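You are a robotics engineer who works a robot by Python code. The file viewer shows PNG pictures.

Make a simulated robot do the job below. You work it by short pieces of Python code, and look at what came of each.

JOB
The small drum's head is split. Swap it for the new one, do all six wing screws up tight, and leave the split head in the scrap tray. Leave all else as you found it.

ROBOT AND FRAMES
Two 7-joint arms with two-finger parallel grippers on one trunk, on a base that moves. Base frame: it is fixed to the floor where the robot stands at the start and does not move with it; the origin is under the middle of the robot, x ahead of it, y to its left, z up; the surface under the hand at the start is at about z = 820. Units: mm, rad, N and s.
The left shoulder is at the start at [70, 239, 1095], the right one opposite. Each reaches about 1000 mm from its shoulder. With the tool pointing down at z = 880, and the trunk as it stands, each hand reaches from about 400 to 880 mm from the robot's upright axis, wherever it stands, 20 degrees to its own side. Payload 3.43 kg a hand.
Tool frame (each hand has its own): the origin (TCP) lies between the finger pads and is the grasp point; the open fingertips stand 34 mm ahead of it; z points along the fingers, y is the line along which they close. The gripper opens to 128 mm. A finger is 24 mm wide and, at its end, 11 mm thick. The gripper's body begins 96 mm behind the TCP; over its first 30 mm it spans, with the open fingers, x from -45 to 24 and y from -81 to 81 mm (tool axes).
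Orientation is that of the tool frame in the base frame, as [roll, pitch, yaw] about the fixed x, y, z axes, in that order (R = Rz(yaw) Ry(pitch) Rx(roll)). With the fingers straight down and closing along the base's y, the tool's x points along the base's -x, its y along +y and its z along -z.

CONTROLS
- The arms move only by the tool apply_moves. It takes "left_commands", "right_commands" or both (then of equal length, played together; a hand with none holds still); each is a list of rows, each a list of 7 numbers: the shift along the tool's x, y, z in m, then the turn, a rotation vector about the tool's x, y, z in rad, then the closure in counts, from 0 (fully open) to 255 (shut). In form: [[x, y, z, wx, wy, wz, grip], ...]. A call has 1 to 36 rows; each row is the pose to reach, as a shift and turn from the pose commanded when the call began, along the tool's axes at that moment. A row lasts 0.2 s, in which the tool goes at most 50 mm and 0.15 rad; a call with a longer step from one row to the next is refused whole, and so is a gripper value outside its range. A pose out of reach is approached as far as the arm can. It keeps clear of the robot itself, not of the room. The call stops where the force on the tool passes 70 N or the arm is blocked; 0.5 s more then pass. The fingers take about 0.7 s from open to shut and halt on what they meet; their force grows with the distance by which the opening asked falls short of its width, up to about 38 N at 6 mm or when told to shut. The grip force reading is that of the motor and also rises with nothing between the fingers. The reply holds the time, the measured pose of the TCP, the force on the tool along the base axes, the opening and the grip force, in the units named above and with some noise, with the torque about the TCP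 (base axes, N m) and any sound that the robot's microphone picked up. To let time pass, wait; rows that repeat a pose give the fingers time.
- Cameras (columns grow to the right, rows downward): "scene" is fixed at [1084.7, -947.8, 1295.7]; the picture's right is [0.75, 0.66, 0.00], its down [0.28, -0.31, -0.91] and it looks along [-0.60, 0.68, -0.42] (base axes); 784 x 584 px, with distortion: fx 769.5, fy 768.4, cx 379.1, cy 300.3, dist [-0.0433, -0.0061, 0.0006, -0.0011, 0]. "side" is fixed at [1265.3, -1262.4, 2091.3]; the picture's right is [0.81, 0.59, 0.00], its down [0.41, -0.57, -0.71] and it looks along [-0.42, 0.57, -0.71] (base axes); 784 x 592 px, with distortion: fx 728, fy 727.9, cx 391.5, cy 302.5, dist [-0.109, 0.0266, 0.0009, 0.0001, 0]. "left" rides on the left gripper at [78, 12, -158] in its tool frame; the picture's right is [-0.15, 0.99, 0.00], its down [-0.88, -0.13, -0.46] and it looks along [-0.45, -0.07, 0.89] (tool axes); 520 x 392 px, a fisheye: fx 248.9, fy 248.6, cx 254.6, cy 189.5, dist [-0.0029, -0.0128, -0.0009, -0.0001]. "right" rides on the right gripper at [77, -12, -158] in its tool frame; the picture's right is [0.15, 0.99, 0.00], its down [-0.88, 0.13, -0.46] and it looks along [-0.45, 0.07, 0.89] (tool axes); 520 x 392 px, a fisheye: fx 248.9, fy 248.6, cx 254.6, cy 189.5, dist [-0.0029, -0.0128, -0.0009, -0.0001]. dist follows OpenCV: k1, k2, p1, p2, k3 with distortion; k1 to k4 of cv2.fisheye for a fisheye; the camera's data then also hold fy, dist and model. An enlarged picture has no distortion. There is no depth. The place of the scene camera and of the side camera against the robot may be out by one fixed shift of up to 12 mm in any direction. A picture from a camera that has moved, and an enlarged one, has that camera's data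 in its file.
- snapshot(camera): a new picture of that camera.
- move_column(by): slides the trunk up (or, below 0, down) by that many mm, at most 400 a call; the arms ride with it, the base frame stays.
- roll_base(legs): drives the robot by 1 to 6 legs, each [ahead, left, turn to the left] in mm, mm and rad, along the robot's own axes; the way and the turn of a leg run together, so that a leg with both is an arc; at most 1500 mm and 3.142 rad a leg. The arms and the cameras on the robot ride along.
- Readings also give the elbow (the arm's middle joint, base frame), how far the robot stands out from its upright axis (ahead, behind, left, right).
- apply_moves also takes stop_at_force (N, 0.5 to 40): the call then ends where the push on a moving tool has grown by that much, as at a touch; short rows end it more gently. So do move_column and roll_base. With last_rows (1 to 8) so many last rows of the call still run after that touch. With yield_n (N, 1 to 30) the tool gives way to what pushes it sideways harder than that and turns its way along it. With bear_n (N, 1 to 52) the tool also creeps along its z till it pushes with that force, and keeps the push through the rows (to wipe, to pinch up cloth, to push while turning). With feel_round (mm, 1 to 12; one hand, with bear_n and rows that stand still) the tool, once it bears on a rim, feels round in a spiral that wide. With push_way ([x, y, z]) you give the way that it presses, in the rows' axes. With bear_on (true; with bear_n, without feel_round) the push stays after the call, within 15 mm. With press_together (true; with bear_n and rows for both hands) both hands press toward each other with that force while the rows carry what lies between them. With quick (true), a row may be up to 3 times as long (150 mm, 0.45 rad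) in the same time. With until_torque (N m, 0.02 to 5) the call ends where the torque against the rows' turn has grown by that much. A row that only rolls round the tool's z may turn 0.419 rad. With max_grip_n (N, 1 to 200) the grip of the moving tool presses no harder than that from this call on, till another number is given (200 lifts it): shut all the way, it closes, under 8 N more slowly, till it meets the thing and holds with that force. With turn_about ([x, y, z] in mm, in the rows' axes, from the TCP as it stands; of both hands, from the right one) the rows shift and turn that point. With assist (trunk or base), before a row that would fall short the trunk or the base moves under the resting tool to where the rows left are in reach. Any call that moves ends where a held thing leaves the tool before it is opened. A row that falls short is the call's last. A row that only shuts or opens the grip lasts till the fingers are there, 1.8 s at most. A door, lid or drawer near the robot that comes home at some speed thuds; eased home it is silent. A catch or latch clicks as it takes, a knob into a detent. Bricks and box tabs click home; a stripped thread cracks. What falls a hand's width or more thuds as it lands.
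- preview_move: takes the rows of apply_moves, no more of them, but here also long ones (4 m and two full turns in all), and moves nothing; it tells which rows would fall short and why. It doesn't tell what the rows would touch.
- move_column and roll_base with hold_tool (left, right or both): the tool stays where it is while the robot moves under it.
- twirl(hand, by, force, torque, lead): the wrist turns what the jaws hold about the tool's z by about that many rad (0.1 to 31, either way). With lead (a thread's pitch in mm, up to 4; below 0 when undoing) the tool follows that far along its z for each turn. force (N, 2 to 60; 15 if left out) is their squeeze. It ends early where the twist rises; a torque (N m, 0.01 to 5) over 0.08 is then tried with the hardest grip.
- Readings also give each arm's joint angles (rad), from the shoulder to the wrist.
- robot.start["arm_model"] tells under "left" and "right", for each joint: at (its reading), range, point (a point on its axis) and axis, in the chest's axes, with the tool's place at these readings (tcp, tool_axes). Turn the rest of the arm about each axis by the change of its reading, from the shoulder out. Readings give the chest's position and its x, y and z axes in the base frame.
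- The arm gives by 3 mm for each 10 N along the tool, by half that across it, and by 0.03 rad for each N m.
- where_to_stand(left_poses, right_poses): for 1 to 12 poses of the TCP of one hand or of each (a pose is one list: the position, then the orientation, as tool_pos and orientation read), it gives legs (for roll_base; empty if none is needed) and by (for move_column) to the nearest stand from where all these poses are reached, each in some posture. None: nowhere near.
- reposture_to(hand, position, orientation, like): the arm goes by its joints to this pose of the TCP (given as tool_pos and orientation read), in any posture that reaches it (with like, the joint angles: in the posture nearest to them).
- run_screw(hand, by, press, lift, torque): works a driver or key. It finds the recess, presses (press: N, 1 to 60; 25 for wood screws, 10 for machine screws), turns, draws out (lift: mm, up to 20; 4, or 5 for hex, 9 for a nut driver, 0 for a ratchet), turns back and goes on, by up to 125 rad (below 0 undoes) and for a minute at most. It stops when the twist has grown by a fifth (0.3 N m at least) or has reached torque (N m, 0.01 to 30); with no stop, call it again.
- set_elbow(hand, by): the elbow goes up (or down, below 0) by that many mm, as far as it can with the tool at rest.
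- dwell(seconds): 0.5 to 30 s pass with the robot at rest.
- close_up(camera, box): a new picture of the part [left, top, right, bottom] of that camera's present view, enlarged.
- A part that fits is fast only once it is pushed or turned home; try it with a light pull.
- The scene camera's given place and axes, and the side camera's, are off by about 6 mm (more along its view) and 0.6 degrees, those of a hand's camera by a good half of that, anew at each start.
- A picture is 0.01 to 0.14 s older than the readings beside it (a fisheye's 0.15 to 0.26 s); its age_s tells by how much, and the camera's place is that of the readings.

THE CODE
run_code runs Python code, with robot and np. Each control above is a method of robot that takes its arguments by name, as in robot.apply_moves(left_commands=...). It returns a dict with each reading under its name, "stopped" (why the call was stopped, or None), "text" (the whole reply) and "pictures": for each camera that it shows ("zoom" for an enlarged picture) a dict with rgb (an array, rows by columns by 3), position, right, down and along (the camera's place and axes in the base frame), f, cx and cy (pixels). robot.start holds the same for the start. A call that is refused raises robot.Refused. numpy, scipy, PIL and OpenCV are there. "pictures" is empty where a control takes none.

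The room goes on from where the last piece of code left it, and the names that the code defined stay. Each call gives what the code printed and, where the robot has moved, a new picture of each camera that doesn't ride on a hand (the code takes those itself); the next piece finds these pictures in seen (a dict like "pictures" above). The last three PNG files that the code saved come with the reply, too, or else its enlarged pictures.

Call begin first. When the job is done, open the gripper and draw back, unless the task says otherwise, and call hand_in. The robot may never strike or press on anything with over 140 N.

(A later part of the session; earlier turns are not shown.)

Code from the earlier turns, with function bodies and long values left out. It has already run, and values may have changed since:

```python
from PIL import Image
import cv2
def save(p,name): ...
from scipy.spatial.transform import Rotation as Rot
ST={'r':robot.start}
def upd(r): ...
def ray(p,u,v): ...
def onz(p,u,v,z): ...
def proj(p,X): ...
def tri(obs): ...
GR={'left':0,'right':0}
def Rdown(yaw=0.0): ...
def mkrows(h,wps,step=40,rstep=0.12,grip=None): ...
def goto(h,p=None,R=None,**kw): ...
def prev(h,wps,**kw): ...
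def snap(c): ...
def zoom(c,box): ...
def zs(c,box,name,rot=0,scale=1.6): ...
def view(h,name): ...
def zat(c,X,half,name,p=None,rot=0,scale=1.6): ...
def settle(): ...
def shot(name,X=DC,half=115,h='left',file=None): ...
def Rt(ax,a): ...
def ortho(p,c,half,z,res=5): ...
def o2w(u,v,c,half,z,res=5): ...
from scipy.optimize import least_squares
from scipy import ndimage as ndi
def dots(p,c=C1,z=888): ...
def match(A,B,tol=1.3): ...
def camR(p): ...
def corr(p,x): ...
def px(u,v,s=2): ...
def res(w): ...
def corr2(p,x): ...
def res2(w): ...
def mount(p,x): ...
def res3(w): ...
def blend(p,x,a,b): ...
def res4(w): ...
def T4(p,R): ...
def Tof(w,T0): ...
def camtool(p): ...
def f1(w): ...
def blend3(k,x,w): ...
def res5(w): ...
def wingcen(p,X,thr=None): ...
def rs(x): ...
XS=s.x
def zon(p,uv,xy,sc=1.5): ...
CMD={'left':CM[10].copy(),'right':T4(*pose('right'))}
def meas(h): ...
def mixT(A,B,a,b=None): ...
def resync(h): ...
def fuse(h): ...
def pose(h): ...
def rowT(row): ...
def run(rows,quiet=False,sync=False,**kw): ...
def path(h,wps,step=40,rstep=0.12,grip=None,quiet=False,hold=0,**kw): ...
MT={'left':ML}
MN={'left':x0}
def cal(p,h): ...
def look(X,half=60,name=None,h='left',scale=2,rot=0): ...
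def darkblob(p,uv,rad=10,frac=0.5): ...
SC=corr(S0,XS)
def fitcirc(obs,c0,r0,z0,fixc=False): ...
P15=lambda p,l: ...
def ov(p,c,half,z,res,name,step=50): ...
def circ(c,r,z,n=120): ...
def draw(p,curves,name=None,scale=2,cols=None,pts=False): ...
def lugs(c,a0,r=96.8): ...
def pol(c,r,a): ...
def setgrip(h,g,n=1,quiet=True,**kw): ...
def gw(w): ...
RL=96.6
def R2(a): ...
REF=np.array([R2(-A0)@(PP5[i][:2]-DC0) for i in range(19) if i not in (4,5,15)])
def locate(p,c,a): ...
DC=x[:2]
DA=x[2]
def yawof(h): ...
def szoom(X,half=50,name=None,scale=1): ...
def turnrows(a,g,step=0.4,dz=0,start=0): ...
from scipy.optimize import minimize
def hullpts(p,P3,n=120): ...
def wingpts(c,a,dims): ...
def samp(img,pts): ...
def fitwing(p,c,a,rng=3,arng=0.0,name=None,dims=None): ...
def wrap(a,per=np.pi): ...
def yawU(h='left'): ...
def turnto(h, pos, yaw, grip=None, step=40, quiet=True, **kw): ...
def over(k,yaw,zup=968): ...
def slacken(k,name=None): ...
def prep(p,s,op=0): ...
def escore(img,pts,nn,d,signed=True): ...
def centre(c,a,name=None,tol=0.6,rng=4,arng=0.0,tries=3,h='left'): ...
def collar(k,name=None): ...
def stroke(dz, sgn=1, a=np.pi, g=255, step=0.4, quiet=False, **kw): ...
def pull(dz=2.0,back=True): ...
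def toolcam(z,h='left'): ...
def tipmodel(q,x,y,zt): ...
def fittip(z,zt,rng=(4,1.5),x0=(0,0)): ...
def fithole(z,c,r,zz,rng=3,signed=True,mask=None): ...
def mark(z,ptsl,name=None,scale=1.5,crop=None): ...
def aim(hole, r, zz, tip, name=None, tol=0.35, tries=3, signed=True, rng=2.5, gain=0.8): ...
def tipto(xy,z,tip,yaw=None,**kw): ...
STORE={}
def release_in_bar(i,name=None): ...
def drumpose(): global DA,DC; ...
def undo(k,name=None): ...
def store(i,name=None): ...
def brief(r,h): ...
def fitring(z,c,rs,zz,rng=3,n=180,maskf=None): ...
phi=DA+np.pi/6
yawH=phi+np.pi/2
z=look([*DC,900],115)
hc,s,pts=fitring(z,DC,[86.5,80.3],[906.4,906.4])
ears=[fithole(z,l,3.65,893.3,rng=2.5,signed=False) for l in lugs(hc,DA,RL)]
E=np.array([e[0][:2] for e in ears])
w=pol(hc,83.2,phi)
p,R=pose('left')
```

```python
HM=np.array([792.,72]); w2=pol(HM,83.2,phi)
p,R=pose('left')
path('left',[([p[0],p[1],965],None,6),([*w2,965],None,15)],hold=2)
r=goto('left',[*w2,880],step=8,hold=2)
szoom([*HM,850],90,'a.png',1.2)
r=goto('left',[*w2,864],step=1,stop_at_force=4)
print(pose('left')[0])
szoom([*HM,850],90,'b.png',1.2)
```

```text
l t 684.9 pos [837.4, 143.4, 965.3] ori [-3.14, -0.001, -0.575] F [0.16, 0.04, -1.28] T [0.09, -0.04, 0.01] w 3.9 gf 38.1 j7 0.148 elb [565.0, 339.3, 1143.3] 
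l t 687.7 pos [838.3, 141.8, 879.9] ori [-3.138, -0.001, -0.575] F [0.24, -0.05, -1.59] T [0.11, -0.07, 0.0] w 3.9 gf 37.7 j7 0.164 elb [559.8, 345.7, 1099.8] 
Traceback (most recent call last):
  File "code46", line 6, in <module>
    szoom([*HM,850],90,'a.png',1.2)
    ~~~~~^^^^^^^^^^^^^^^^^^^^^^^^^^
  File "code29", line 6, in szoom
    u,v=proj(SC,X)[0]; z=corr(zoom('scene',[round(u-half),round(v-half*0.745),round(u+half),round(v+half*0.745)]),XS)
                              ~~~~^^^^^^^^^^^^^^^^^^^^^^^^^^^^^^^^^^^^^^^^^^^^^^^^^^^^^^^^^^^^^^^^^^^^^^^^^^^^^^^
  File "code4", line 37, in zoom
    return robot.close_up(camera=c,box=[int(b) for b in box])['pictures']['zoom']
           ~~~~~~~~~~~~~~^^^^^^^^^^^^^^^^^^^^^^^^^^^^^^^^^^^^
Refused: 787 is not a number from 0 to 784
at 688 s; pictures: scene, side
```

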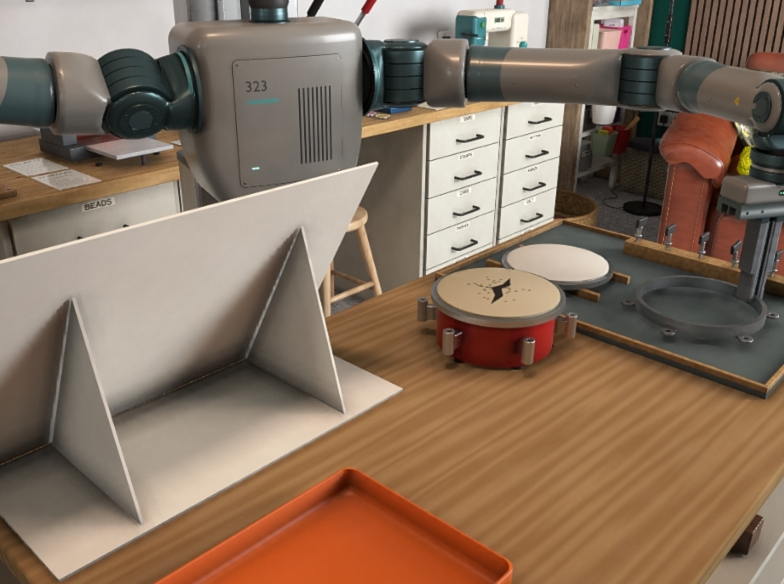

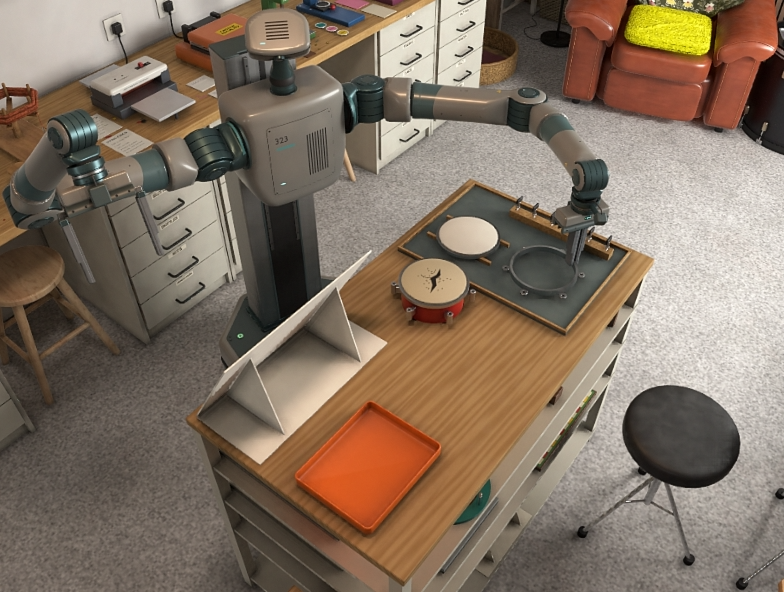

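```python
def szoom(X,half=50,name=None,scale=1):
    u,v=proj(SC,X)[0]; u=min(max(u,half),784-half); v=min(max(v,half*.745),584-half*.745)
    z=corr(zoom('scene',[round(u-half),round(v-half*0.745),round(u+half),round(v+half*0.745)]),XS)
    if name: Image.fromarray(z['rgb']).resize((int(784*scale),int(z['rgb'].shape[0]*scale)),Image.LANCZOS).save(name)
    return z
r=goto('left',[*w2,864],step=1,stop_at_force=4)
print(pose('left')[0]); assert pose('left')[0][2]<870
setgrip('left',gw(20),2,quiet=False)
p,R=pose('left'); goto('left',[p[0],p[1],1000],step=15)
szoom([*HM,850],90,'b.png',1.2)
print(ST['r']['text'])
```

```text
l t 691.4 pos [837.5, 140.6, 868.4] ori [3.14, -0.001, -0.574] F [-0.7, 0.4, -0.3] T [0.06, 0.08, 0.05] w 3.9 gf 38.2 j7 0.164 elb [562.8, 344.1, 1092.4] STOP:stopped in row 16 (left hand): the force on the tool changed by as much as was asked; the 
[837.5 140.6 868.4]
l t 692.2 pos [837.7, 140.8, 868.5] ori [3.14, 0.001, -0.574] F [0.15, 0.09, 0.37] T [-0.03, -0.01, 0.02] w 19.8 gf 0.1 j7 0.162 elb [561.8, 342.2, 1095.2] 
l t 694.7 pos [836.9, 139.9, 998.3] ori [3.14, 0.001, -0.574] F [-0.5, 0.6, 0.2] T [-0.03, -0.03, 0.01] w 19.8 gf 0.2 j7 0.134 elb [566.1, 327.2, 1155.3] 
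clock: 694.7
left_tool_pos: [836.9, 139.9, 998.3]
left_orientation: [3.14, 0.001, -0.574]
left_contact_force: [-0.5, 0.6, 0.2]
left_torque: [-0.03, -0.03, 0.01]
left_grip_width: 19.8
left_gripper_force: 0.2
left_joint angles: [1.768, 0.831, -1.504, 1.176, -1.527, 1.813, 0.134]
left_elbow: [566.1, 327.2, 1155.3]
right_tool_pos: [247.8, -716.8, 1191.8]
right_orientation: [-3.14, 0.447, 2.788]
right_contact_force: [-0.4, 0.5, 0.4]
right_torque: [-0.01, -0.02, 0.02]
right_grip_width: 128.1
right_gripper_force: 0.0
right_joint angles: [2.566, 1.44, -1.7, 1.847, -1.386, 1.944, -2.704]
right_elbow: [-84.4, -704.4, 1158.0]
left joints allow a turn about the tool's z of: [3.142, -2.793]
trunk travel left (down, up): [-571.0, 369.0]
robot x, y, heading: [29.9, -43.7, -0.352]
stands out: [795.0, 299.0, 604.0, 730.0]
chest position: [31.2, -44.5, 1089.9]
chest axes: [[0.9389, -0.3441, -0.0033], [0.3441, 0.9389, 0.0005], [0.0029, -0.0016, 1.0]]
at 695 s; pictures: scene, side, b.png
```

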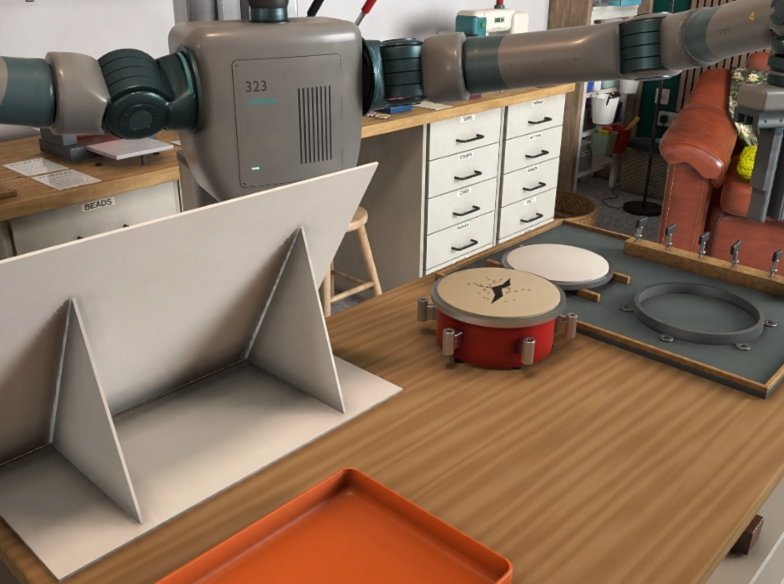

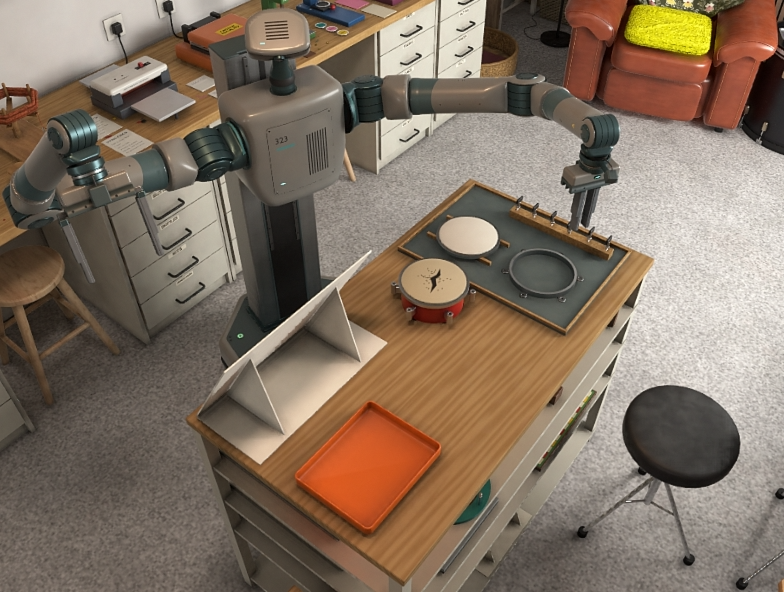

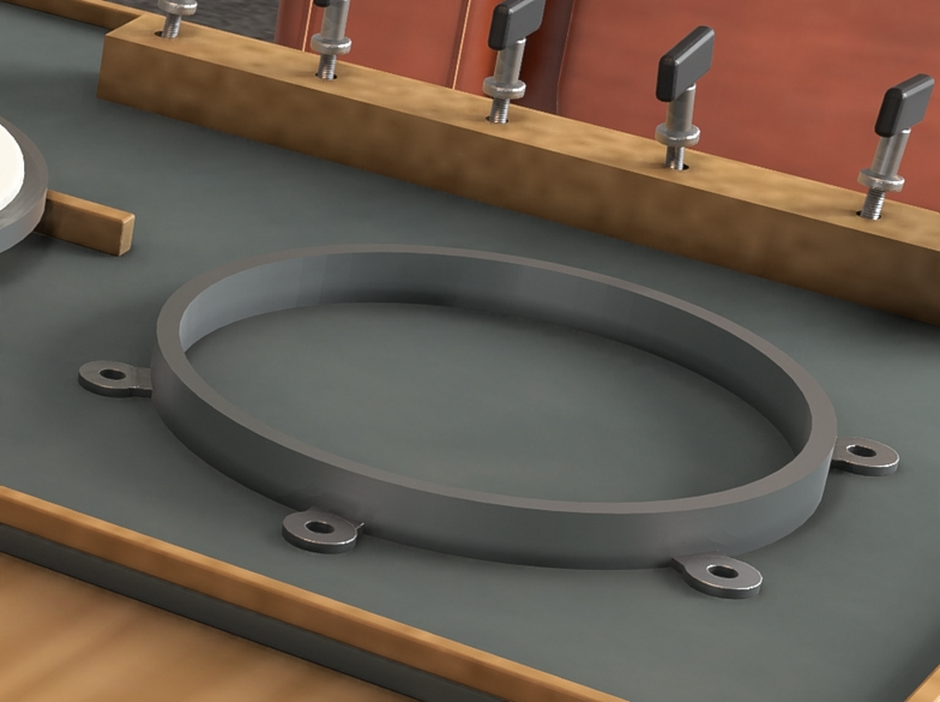

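```python
def basepose():
    x,y,h=ST['r']['robot x, y, heading']; return np.array([x,y]),h
def show():
    r=ST['r']; print('base',r['robot x, y, heading'],'chest',r['chest position'],'stop',r['stopped']); brief(r,'left'); brief(r,'right'); print('jl',r['left_joint angles'],'jr',r['right_joint angles'])
def column(by,**kw):
    r=upd(robot.move_column(by=by,**kw)); resync('left'); resync('right'); return r
def roll(legs,**kw):
    r=upd(robot.roll_base(legs=[[float(x) for x in l] for l in legs],**kw)); resync('left'); resync('right'); return r
column(220)
b,h=basepose(); roll([[0,0,-h]])
b,h=basepose(); d=R2(-h)@(np.array([45,-166])-b); roll([[d[0],d[1],0]])
show()
```

```text
base [41.9, -170.0, -0.004] chest [44.5, -166.6, 1308.9] stop None
l t 701.8 pos [740.9, 279.5, 1218.0] ori [3.141, 0.001, -0.228] F [0.9, 0.3, -0.2] T [0.0, -0.01, -0.02] w 19.8 gf 0.0 j7 0.134 elb [418.8, 364.3, 1379.3] 
r t 701.8 pos [476.4, -726.8, 1411.7] ori [-3.14, 0.449, 3.136] F [-0.1, 0.3, 0.5] T [0.01, -0.02, -0.01] w 128.1 gf 0.0 j7 -2.705 elb [158.3, -828.3, 1379.4] 
jl [1.778, 0.831, -1.522, 1.178, -1.517, 1.808, 0.134] jr [2.566, 1.44, -1.7, 1.847, -1.386, 1.946, -2.705]
at 702 s; pictures: scene, side
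```

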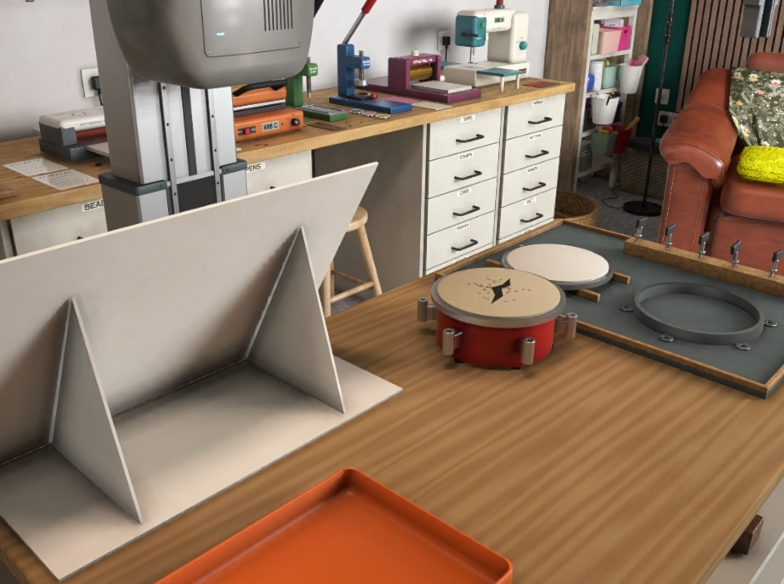

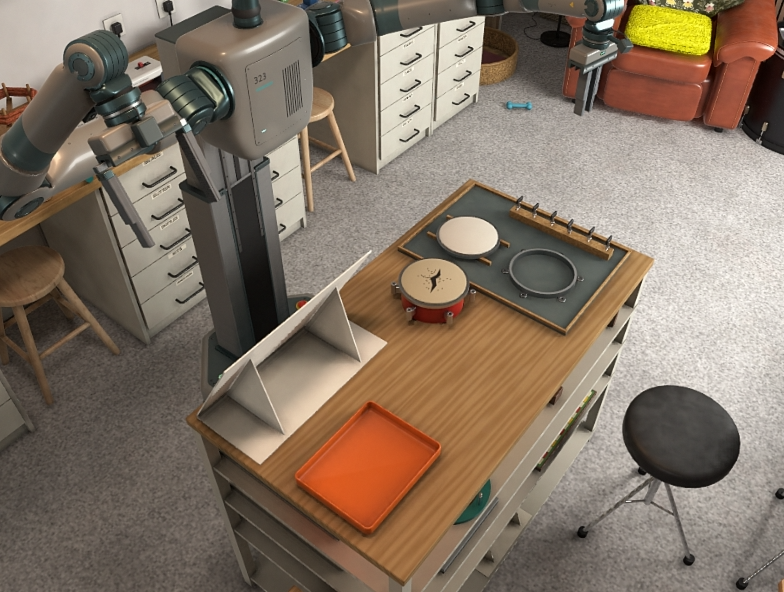

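```python
def yawU(h='left'):
    y=yawof(h); j=ST['r'][h+'_joint angles'][6]; hd=basepose()[1]
    g=(j+1.95+hd) if h=='left' else (-j-2.1+hd)
    return y+2*np.pi*round((g-y)/(2*np.pi))
path('right',[([700,-640,1300],Rdown(-0.3)),([760,-630,1170],Rdown(-0.3))])
settle()
p=snap('right'); tp,tR=pose('right'); xr=np.r_[tR.T@(p['position']-tp),Rot.from_matrix(tR.T@camR(p)).as_rotvec()]; print(xr)
xr[:3]=[77.2,-11.6,-158.8]; MN['right']=xr.copy(); MT['right']=xr.copy()
TR1=look([770,-635,835],90,'a.png',h='right')
turnto('right',[720,-330,1170],-0.8); 
RV=[]
for pos,yaw in [([690,-200,1030],-0.3),([660,-220,1020],-1.6),([620,-170,1020],-3.0),([600,-150,1020],-3.8),([640,-130,1020],-4.5)]:
    turnto('right',pos,yaw,quiet=False); settle(); RV.append(look([*DC,895],100,h='right'))
save(RV[-1],'b.png')
```

```text
r t 705.3 pos [761.3, -630.6, 1171.7] ori [3.14, -0.003, 2.839] F [-0.3, 0.5, -0.8] T [0.02, -0.01, -0.02] w 128.1 gf 0.0 j7 -2.574 elb [419.8, -690.6, 1401.6] 
[  75.881  -12.336 -159.53    -0.388   -0.335    1.398]
r t 710.6 pos [689.7, -202.5, 1027.9] ori [-3.138, 0.002, 2.843] F [0.8, 0.9, 0.0] T [-0.04, 0.04, -0.01] w 128.1 gf 0.1 j7 -1.674 elb [525.7, -487.1, 1360.4] 
r t 713.8 pos [659.3, -221.1, 1019.0] ori [-3.141, 0.001, 1.542] F [0.6, -0.9, 0.6] T [0.01, -0.01, 0.05] w 128.1 gf 0.1 j7 -0.307 elb [522.4, -503.9, 1385.0] 
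r t 717.1 pos [618.4, -169.7, 1018.9] ori [3.138, -0.001, 0.139] F [-0.4, -0.1, 1.1] T [0.01, -0.02, -0.01] w 128.1 gf 0.0 j7 1.229 elb [523.0, -453.4, 1425.4] 
r t 719.3 pos [600.2, -150.8, 1020.0] ori [3.139, -0.002, -0.657] F [0.1, -0.3, 0.0] T [0.03, 0.0, 0.0] w 128.1 gf 0.1 j7 2.063 elb [517.8, -422.1, 1447.2] 
r t 722.1 pos [640.6, -129.0, 1018.8] ori [-3.139, 0.002, -1.357] F [-0.2, 0.0, -0.1] T [-0.02, 0.0, 0.01] w 128.1 gf 0.0 j7 2.608 elb [515.3, -389.8, 1449.5]
at 723 s; pictures: scene, side, a.png, b.png
```

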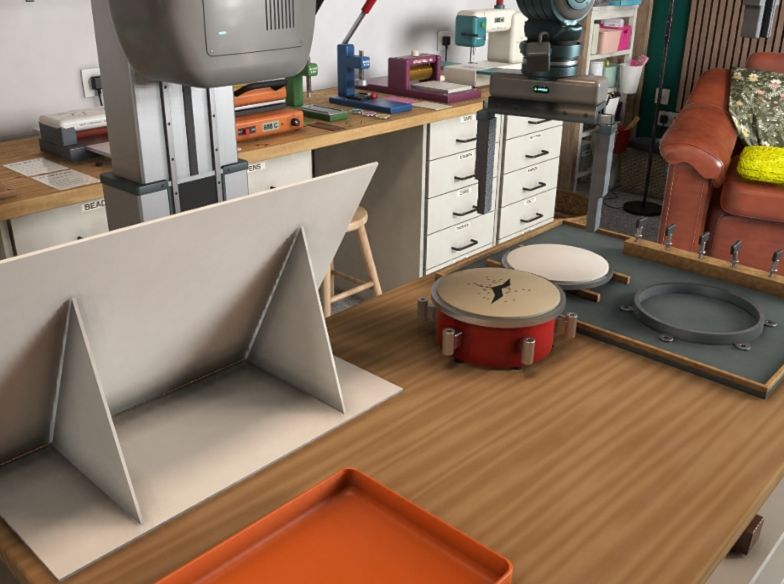

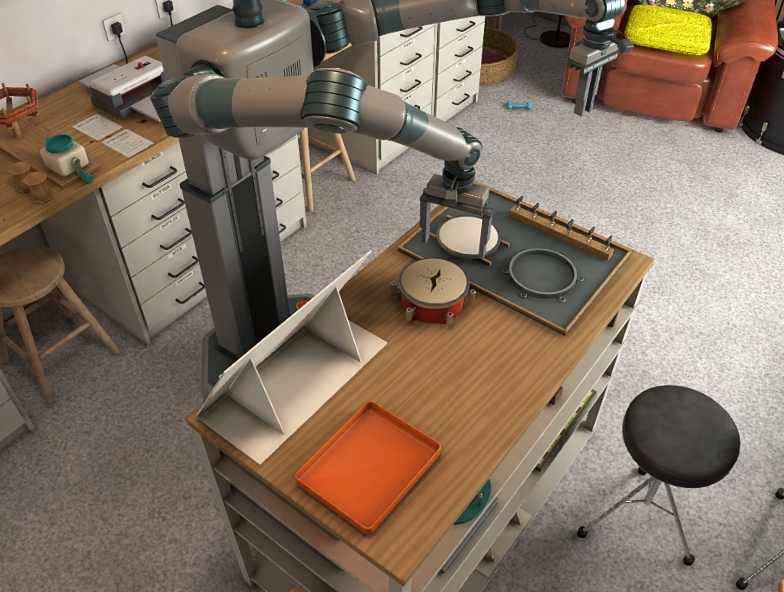

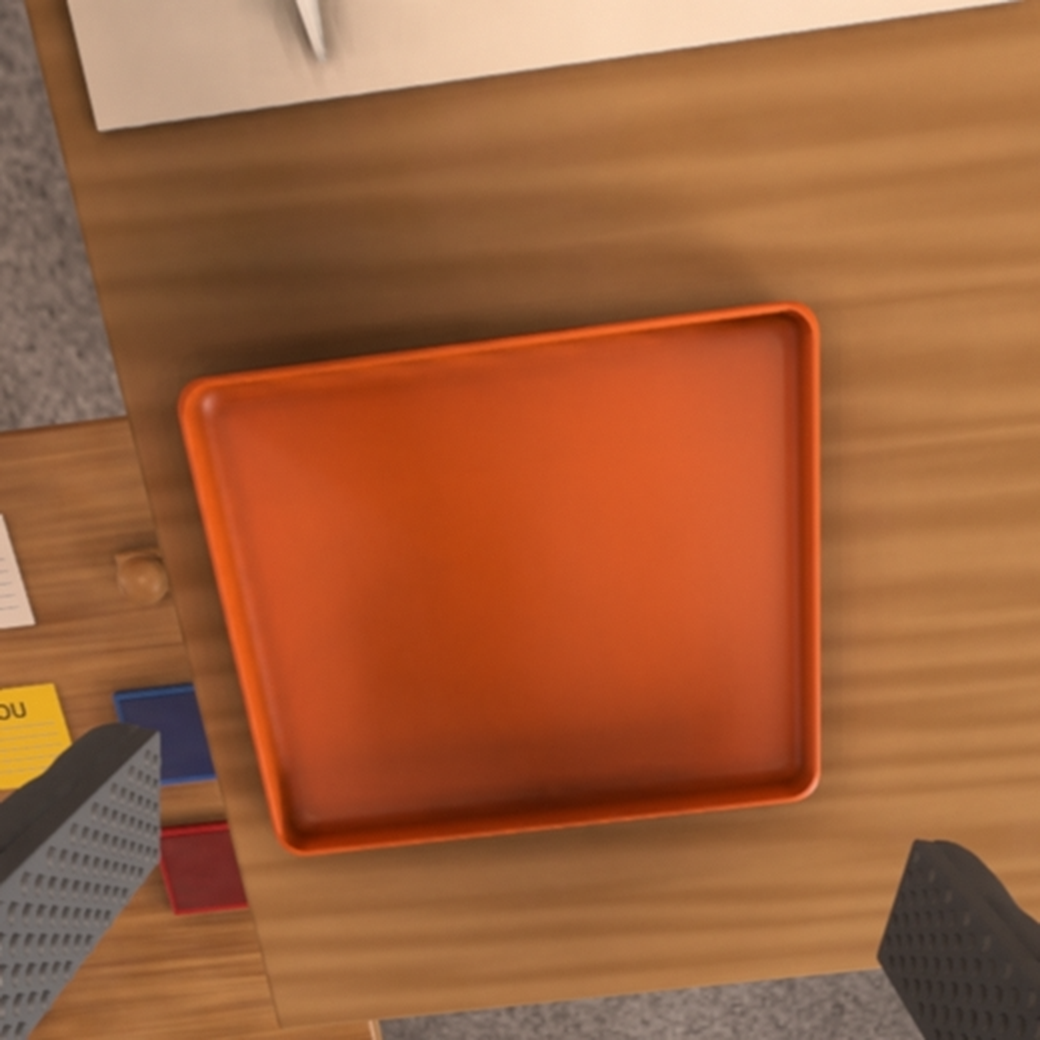

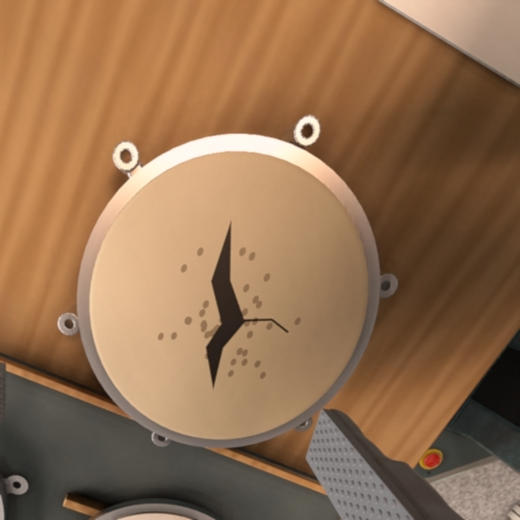

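```python
drumpose()
def dots2(p,c,z=894.8):
    im=ortho(p,c,60,z,6); g=cv2.cvtColor(im,cv2.COLOR_RGB2GRAY).astype(np.float32)
    bg=cv2.morphologyEx(cv2.GaussianBlur(g,(0,0),2),cv2.MORPH_CLOSE,cv2.getStructuringElement(cv2.MORPH_ELLIPSE,(41,41)))
    m=cv2.GaussianBlur(g,(0,0),1)/cv2.GaussianBlur(bg,(0,0),5)<0.88
    lab,n=ndi.label(m); out=[]
    for i in range(1,n+1):
        ys,xs=np.nonzero(lab==i)
        if 150<len(ys)<600 and np.ptp(xs)<36 and np.ptp(ys)<36: out.append(o2w(xs.mean(),ys.mean(),c,60,z,6))
    return np.array(out)
A=np.c_[REF@R2(DA).T+DC,np.full(len(REF),894.8)]; ob=[]
for j,z in enumerate(RV):
    D=dots2(z,DC); m,t=match(A,D,1.6); print(len(D),len(m),t)
    ob+=[(j,i,proj(z,D[jj])[0]) for i,jj in m]
def rr_(w):
    P=np.c_[REF@R2(w[8]).T+w[6:8],np.full(len(REF),894.8)]; cs=[mount(z,w[:6]) for z in RV]
    return np.r_[np.concatenate([proj(cs[j],P[i])[0]-uv for j,i,uv in ob]),(w[:3]-MN['right'][:3])/3,(w[3:6]-MN['right'][3:])/0.004,(w[8]-DA)/0.001]
s=least_squares(rr_,np.r_[MN['right'],DC,DA]); print(s.x,DC,np.sqrt(np.mean(s.fun**2))); MT['right']=s.x[:6].copy()
TR1=mount(TR1,MT['right'])
for n,uv,zz in [('c1',(818,302),845),('c2',(821,800),845),('c3',(284,857),845),('c4',(176,381),845)]: print(n,onz(TR1,*px(*uv),zz))
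ov(TR1,[770,-635],150,845,3,'a.png',20)
```

```text
drum [ 613.491 -164.552    0.475] 16 0.041946241476434665
19 16 [-3.852  1.374  0.   ]
20 16 [-1.486  2.21   0.   ]
21 16 [1.898 0.609 0.   ]
21 16 [ 1.613 -1.919  0.   ]
21 16 [ 0.277 -2.733  0.   ]
[  74.868  -11.302 -153.439   -0.391   -0.338    1.395  612.8   -164.619    0.474] [ 613.491 -164.552] 0.5262200276727305
c1 [ 681.832 -512.576  845.   ]
c2 [ 873.741 -518.951  845.   ]
c3 [ 863.765 -759.137  845.   ]
c4 [ 670.843 -751.021  845.   ]
at 723 s; pictures: a.png
```

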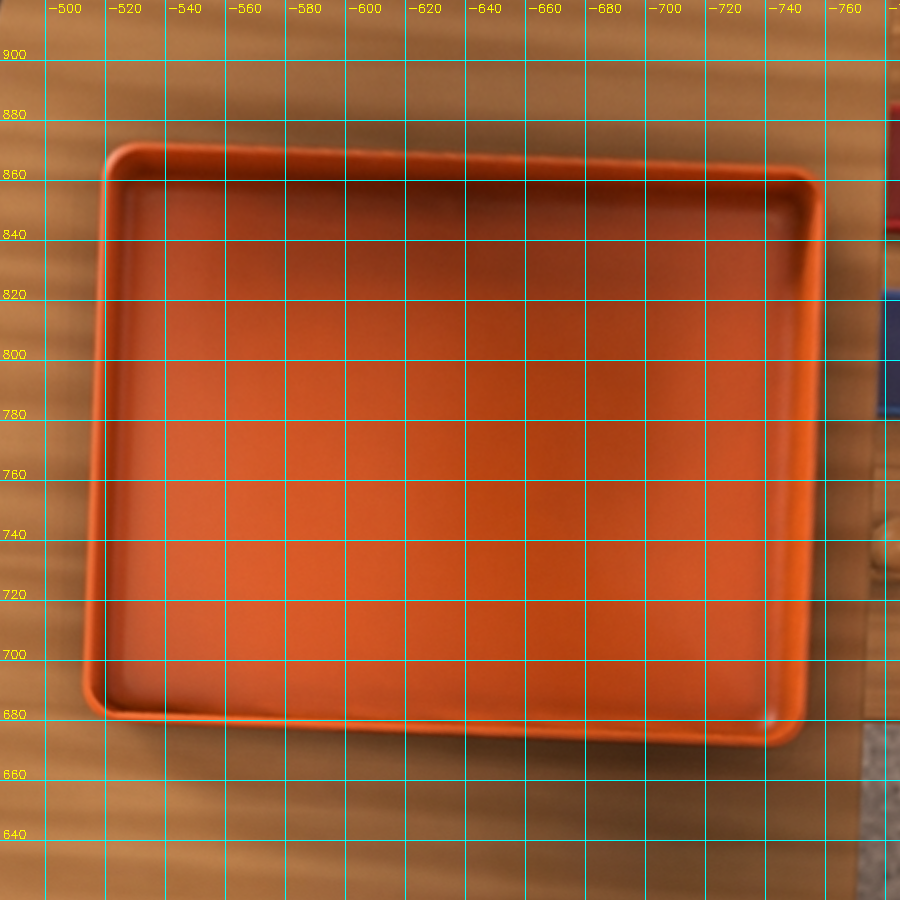

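```python
LEAN=0.06; WOP=44.0; RC=np.sqrt(86.5**2-(WOP/2)**2)
def HP(h,c,al,gap=0.0):
    a=al if h=='left' else al+np.pi
    u=np.array([np.cos(a),np.sin(a),0]); ez=np.array([0,0,1.])
    zt=-np.cos(LEAN)*ez-np.sin(LEAN)*u; xt=np.cos(LEAN)*u-np.sin(LEAN)*ez; R=np.stack([xt,np.cross(zt,xt),zt],1)
    return np.array(c,float)+(RC+gap)*u-R@[-12,0,31],R
def both(wps,step=10,rstep=0.05,hold=0,quiet=False,preview=False,**kw):
    # wps: list of (centre of the rim's underside, line angle, gap[, step]); starts from the state in CAR
    rows={'left':[],'right':[]}; c0,a0,g0=CAR['s']; seq=[]
    for wp in wps:
        c,a,g=np.array(wp[0],float),wp[1],wp[2]; st=wp[3] if len(wp)>3 else step
        n=max(1,int(np.ceil(max(np.linalg.norm(c-c0)/st,abs(a-a0)/rstep,abs(g-g0)/st))))
        seq+=[(c0+(c-c0)*i/n,a0+(a-a0)*i/n,g0+(g-g0)*i/n) for i in range(1,n+1)]; c0,a0,g0=c,a,g
    seq+=[seq[-1]]*hold; assert len(seq)<=36,len(seq)
    for h in rows:
        # rows are relative to the nominal start pose, so the commanded offset of each hand is kept
        Ti=np.linalg.inv(T4(*HP(h,*CAR['s'])))
        for s_ in seq:
            T=Ti@T4(*HP(h,*s_)); rows[h].append([float(x) for x in (*(T[:3,3]/1000),*Rot.from_matrix(T[:3,:3]).as_rotvec(),GR[h])])
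    if preview:
        print(robot.preview_move(left_commands=rows['left'],right_commands=rows['right'])['text']); return
    r=run(rows,quiet,**kw)
    if r['stopped']: CAR['s']=carstate(); print('   state',CAR['s'])
    else: CAR['s']=seq[-1]
    return r
def carstate(src=meas):
    P={h:(src(h)@[-12,0,31,1])[:3] for h in ('left','right')}; d=P['left']-P['right']
    return ((P['left']+P['right'])/2,np.arctan2(d[1],d[0]),np.linalg.norm(d)/2-RC)
CAR={}
AL=np.radians(87.8); HC=np.array([613.1,-164.6,882.5])
s0=(HC+[0,0,70],AL,10)
pr,Rr_=HP('right',*s0); pl,Rl_=HP('left',*s0); print(pr,pl)
turnto('right',[pr[0]+20,pr[1],1020],-4.72,grip=gw(WOP),quiet=False)
goto('right',pr,Rr_,step=15,hold=1)
turnto('left',[640,60,1100],4.6,grip=gw(WOP),quiet=False)
goto('left',pl,Rl_,step=25,hold=1)
CAR['s']=s0; print(carstate())
szoom([613,-165,1000],200,'a.png',1.3)
```

```text
[ 608.974 -272.014  982.725] [617.226 -57.186 982.725]
r t 724.8 pos [629.5, -272.5, 1022.4] ori [-3.137, 0.001, -1.577] F [-0.3, 1.0, 0.5] T [0.0, 0.04, 0.01] w 44.0 gf 0.0 j7 2.77 elb [495.1, -505.1, 1470.7] 
r t 726.5 pos [609.6, -274.0, 983.2] ori [3.14, 0.063, -1.61] F [0.7, -0.7, 0.5] T [0.02, -0.01, -0.04] w 44.0 gf 0.0 j7 2.896 elb [500.5, -533.6, 1431.2] 
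l t 730.2 pos [639.9, 58.5, 1100.8] ori [-3.138, 0.004, 1.458] F [0.6, -0.4, 0.7] T [-0.02, 0.01, -0.01] w 43.9 gf 0.1 j7 2.536 elb [446.7, 340.4, 1329.9] 
l t 732.9 pos [617.0, -59.0, 983.7] ori [3.14, 0.053, 1.533] F [-1.4, 0.0, -0.5] T [0.0, -0.02, 0.02] w 43.9 gf 0.0 j7 2.834 elb [489.3, 264.6, 1262.4] 
(array([ 612.266, -165.899,  953.298]), np.float64(1.525064051594071), np.float64(9.72379995658332))
at 733 s; pictures: scene, side, a.png
```

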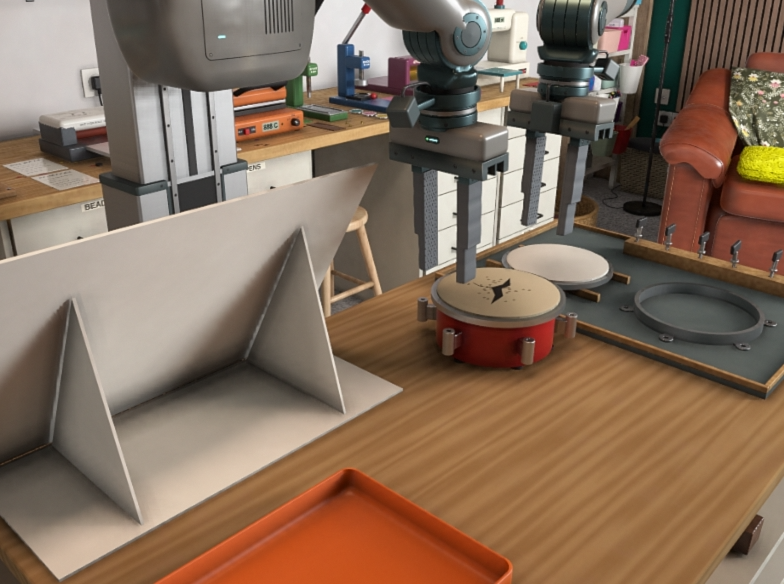

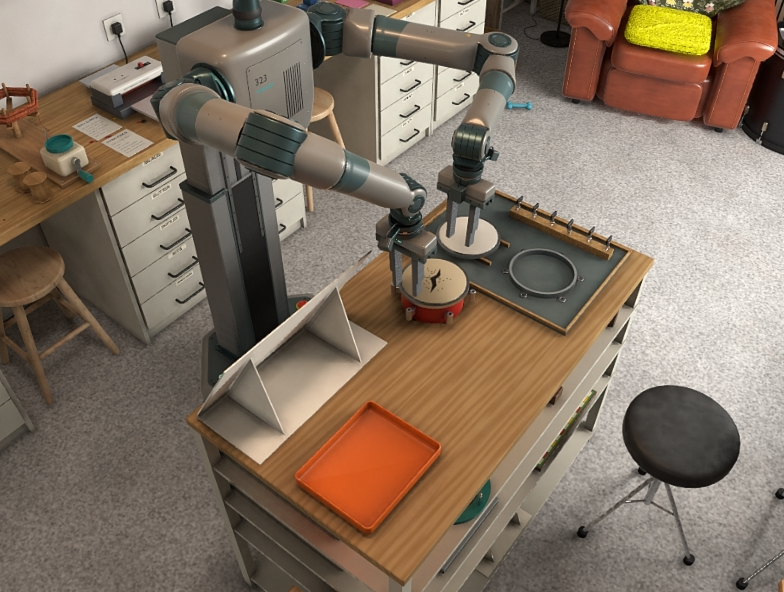

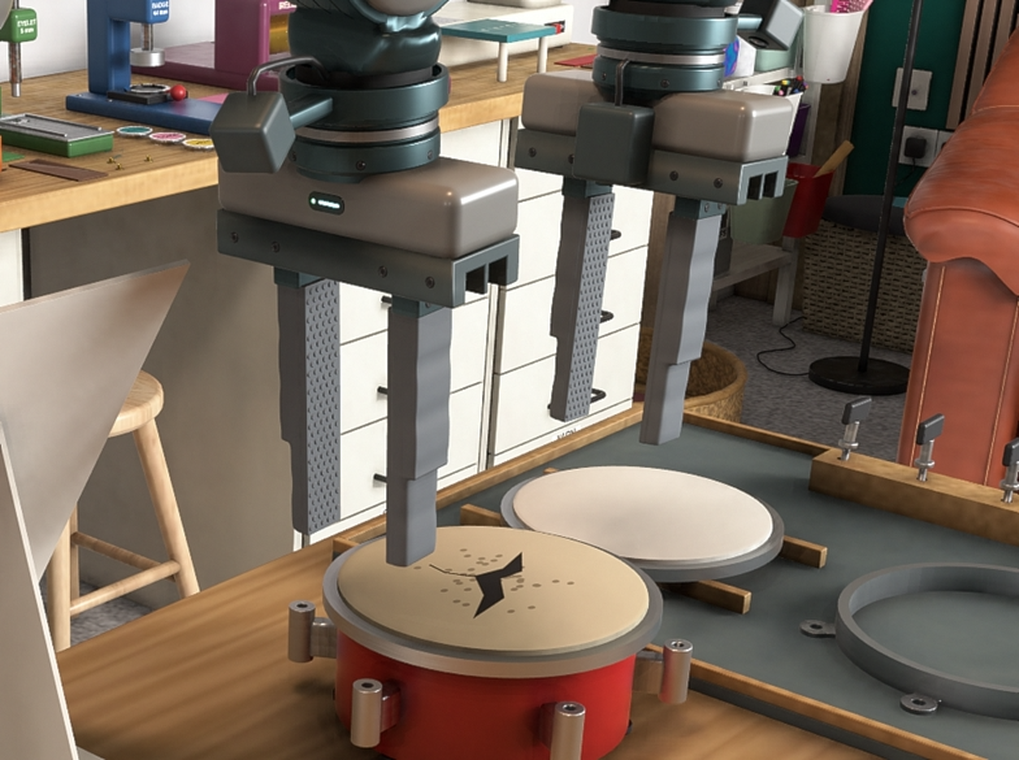

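```python
both([(HC,AL,10,40),(HC+[0,0,40],AL,0,40),([772,-165,925],AL,0,40),([772,-165,826],AL,0,40)],preview=True)
both([(HC,AL,8)],step=5,hold=2,stop_at_force=6)
print(carstate())
szoom([*HC],110,'a.png',1.4)
zl=look(HC+[0,80,0],70,'b.png',scale=1.5); zr=look(HC+[0,-80,0],70,'c.png',h='right',scale=1.5)
```

```text
every row is in reach
l t 736.8 pos [617.0, -59.1, 912.6] ori [3.136, 0.059, 1.534] F [0.13, 0.26, 0.18] T [0.01, -0.04, 0.03] w 43.9 gf 0.1 j7 2.808 elb [488.4, 263.1, 1221.7] 
r t 736.8 pos [608.9, -271.0, 911.1] ori [3.14, 0.063, -1.61] F [0.08, -0.13, 0.25] T [0.0, -0.01, 0.01] w 44.0 gf 0.1 j7 2.964 elb [514.9, -550.4, 1343.4] 
(array([ 613.031, -164.992,  881.64 ]), np.float64(1.5313505366694062), np.float64(8.507380294558374))
at 737 s; pictures: scene, side, a.png, b.png, c.png
```

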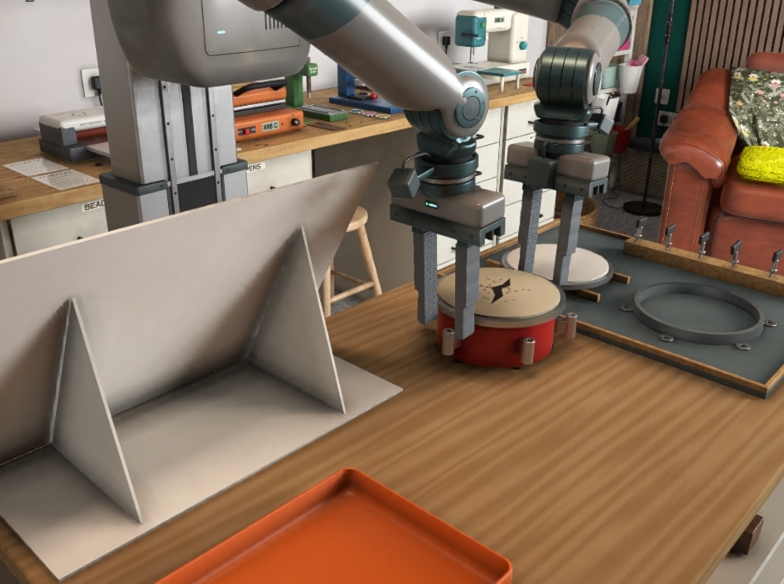

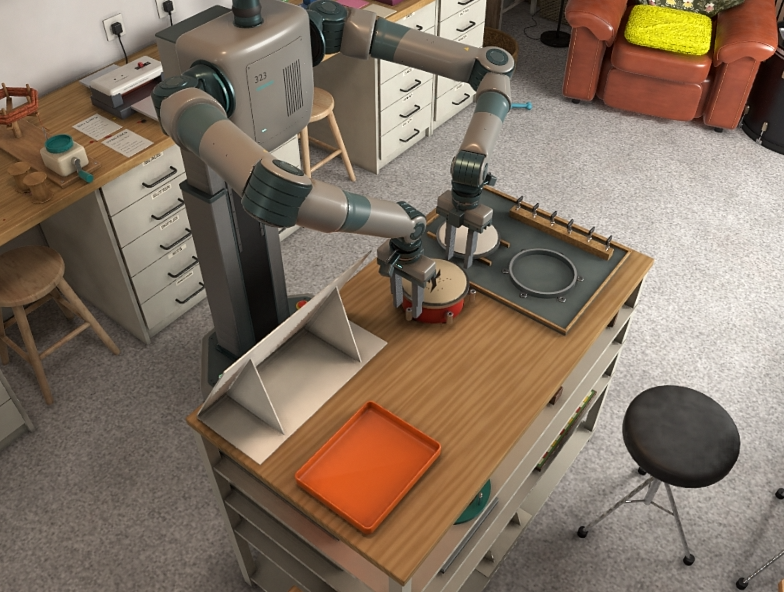

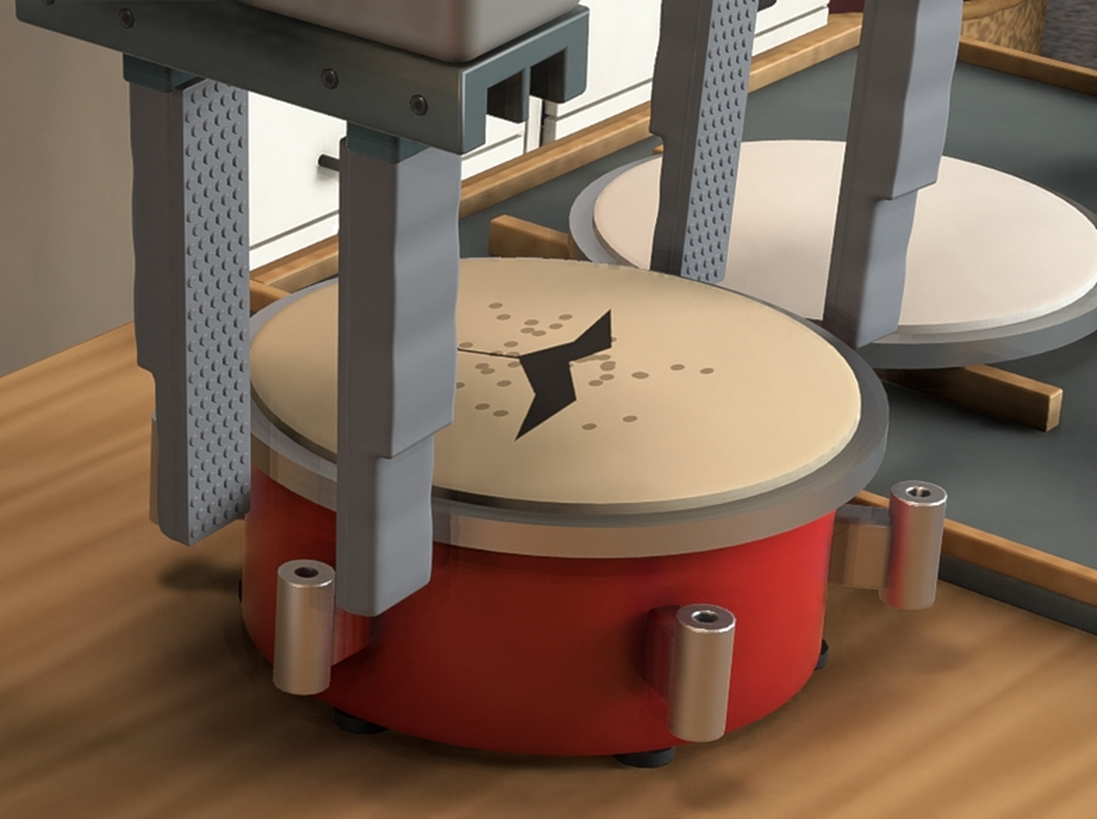

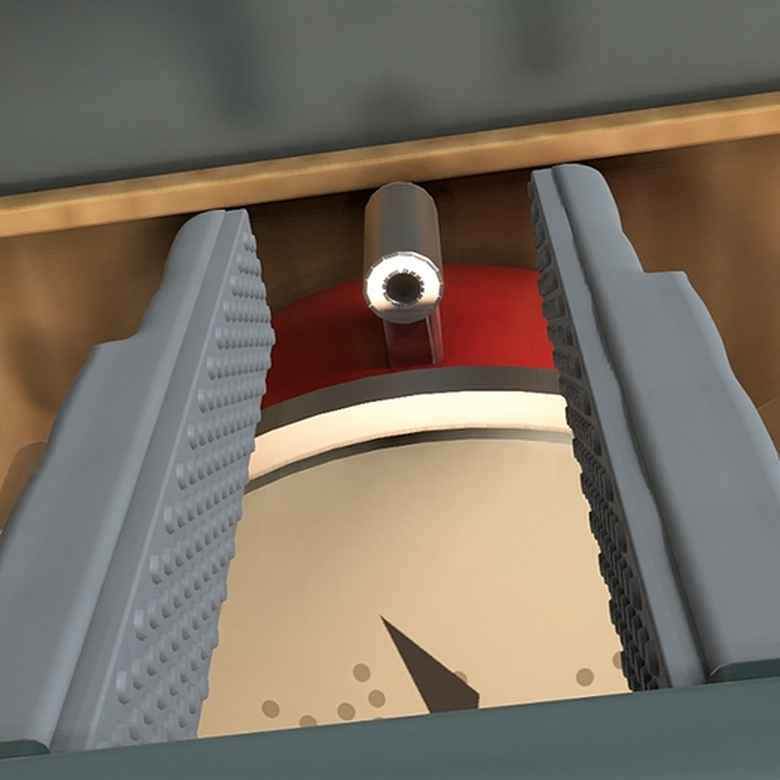

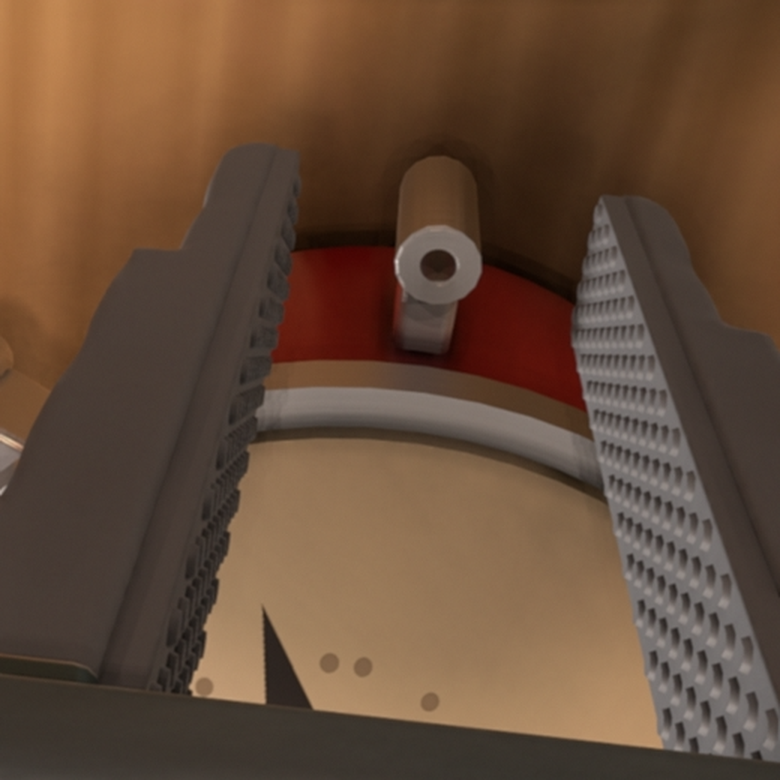

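```python
def sq(r=None):
    r=r or ST['r']; a=CAR['s'][1]; u=np.array([np.cos(a),np.sin(a),0])
    Fl=np.array(r.get('left_mean force',r['left_contact_force'])); Fr=np.array(r.get('right_mean force',r['right_contact_force']))
    print('   gap',round(CAR['s'][2],1),'z',round(CAR['s'][0][2],1),'L',Fl,'R',Fr,'w',r['left_grip_width'],r['right_grip_width'],'meas',np.round(carstate()[0],1),round(carstate()[2],1))
    return (Fl@u-Fr@u)/2,Fl+Fr
def squeeze(target=12,g=1.0):
    c,a,_=CAR['s']
    while g>-9:
        r=both([(c,a,g)],step=1.5,hold=3,quiet=True); f,net=sq(r)
        if f>target: break
        g-=1
    return f
squeeze()
szoom([*HC],110,'a.png',1.4)
```

```text
gap 1.0 z 882.5 L [-0.71  0.13 -0.06] R [0.01 0.32 0.12] w 43.9 44.0 meas [ 613.4 -164.7  883.2] 2.5
   gap 0.0 z 882.5 L [0.06 0.09 0.25] R [0.31 0.31 0.1 ] w 43.9 44.0 meas [ 613.2 -164.9  882.2] 0.1
   gap -1.0 z 882.5 L [-0.38 -0.19 -0.25] R [-0.02  0.08  0.06] w 43.9 44.0 meas [ 612.9 -163.9  882.8] -0.6
   gap -2.0 z 882.5 L [-0.09 -0.01 -0.07] R [ 0.03 -0.73  0.31] w 43.9 44.0 meas [ 612.6 -164.1  882.9] -1.4
   gap -3.0 z 882.5 L [-0.55  1.54  0.5 ] R [ 0.06 -1.44  0.49] w 43.9 44.0 meas [ 612.7 -164.9  882.8] -2.3
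   gap -4.0 z 882.5 L [-0.31  2.49  0.1 ] R [ 0.15 -3.9   0.37] w 43.9 44.0 meas [ 612.7 -164.9  882.8] -2.4
   gap -5.0 z 882.5 L [-0.62  4.99  0.58] R [ 0.34 -6.78  0.75] w 43.9 44.0 meas [ 612.8 -164.9  882.8] -2.4
   gap -6.0 z 882.5 L [-0.5   7.69  0.82] R [-1.46 -8.65  1.16] w 43.9 43.8 meas [ 613.5 -164.9  881.8] -2.5
   gap -7.0 z 882.5 L [0.54 8.61 1.19] R [ -0.64 -10.18   1.64] w 43.9 43.8 meas [ 613.4 -164.8  881.9] -2.5
   gap -8.0 z 882.5 L [-0.48 10.61  1.08] R [ -1.35 -12.04   1.5 ] w 43.7 43.8 meas [ 613.2 -164.8  881.7] -2.6
at 747 s; pictures: scene, side, a.png
```

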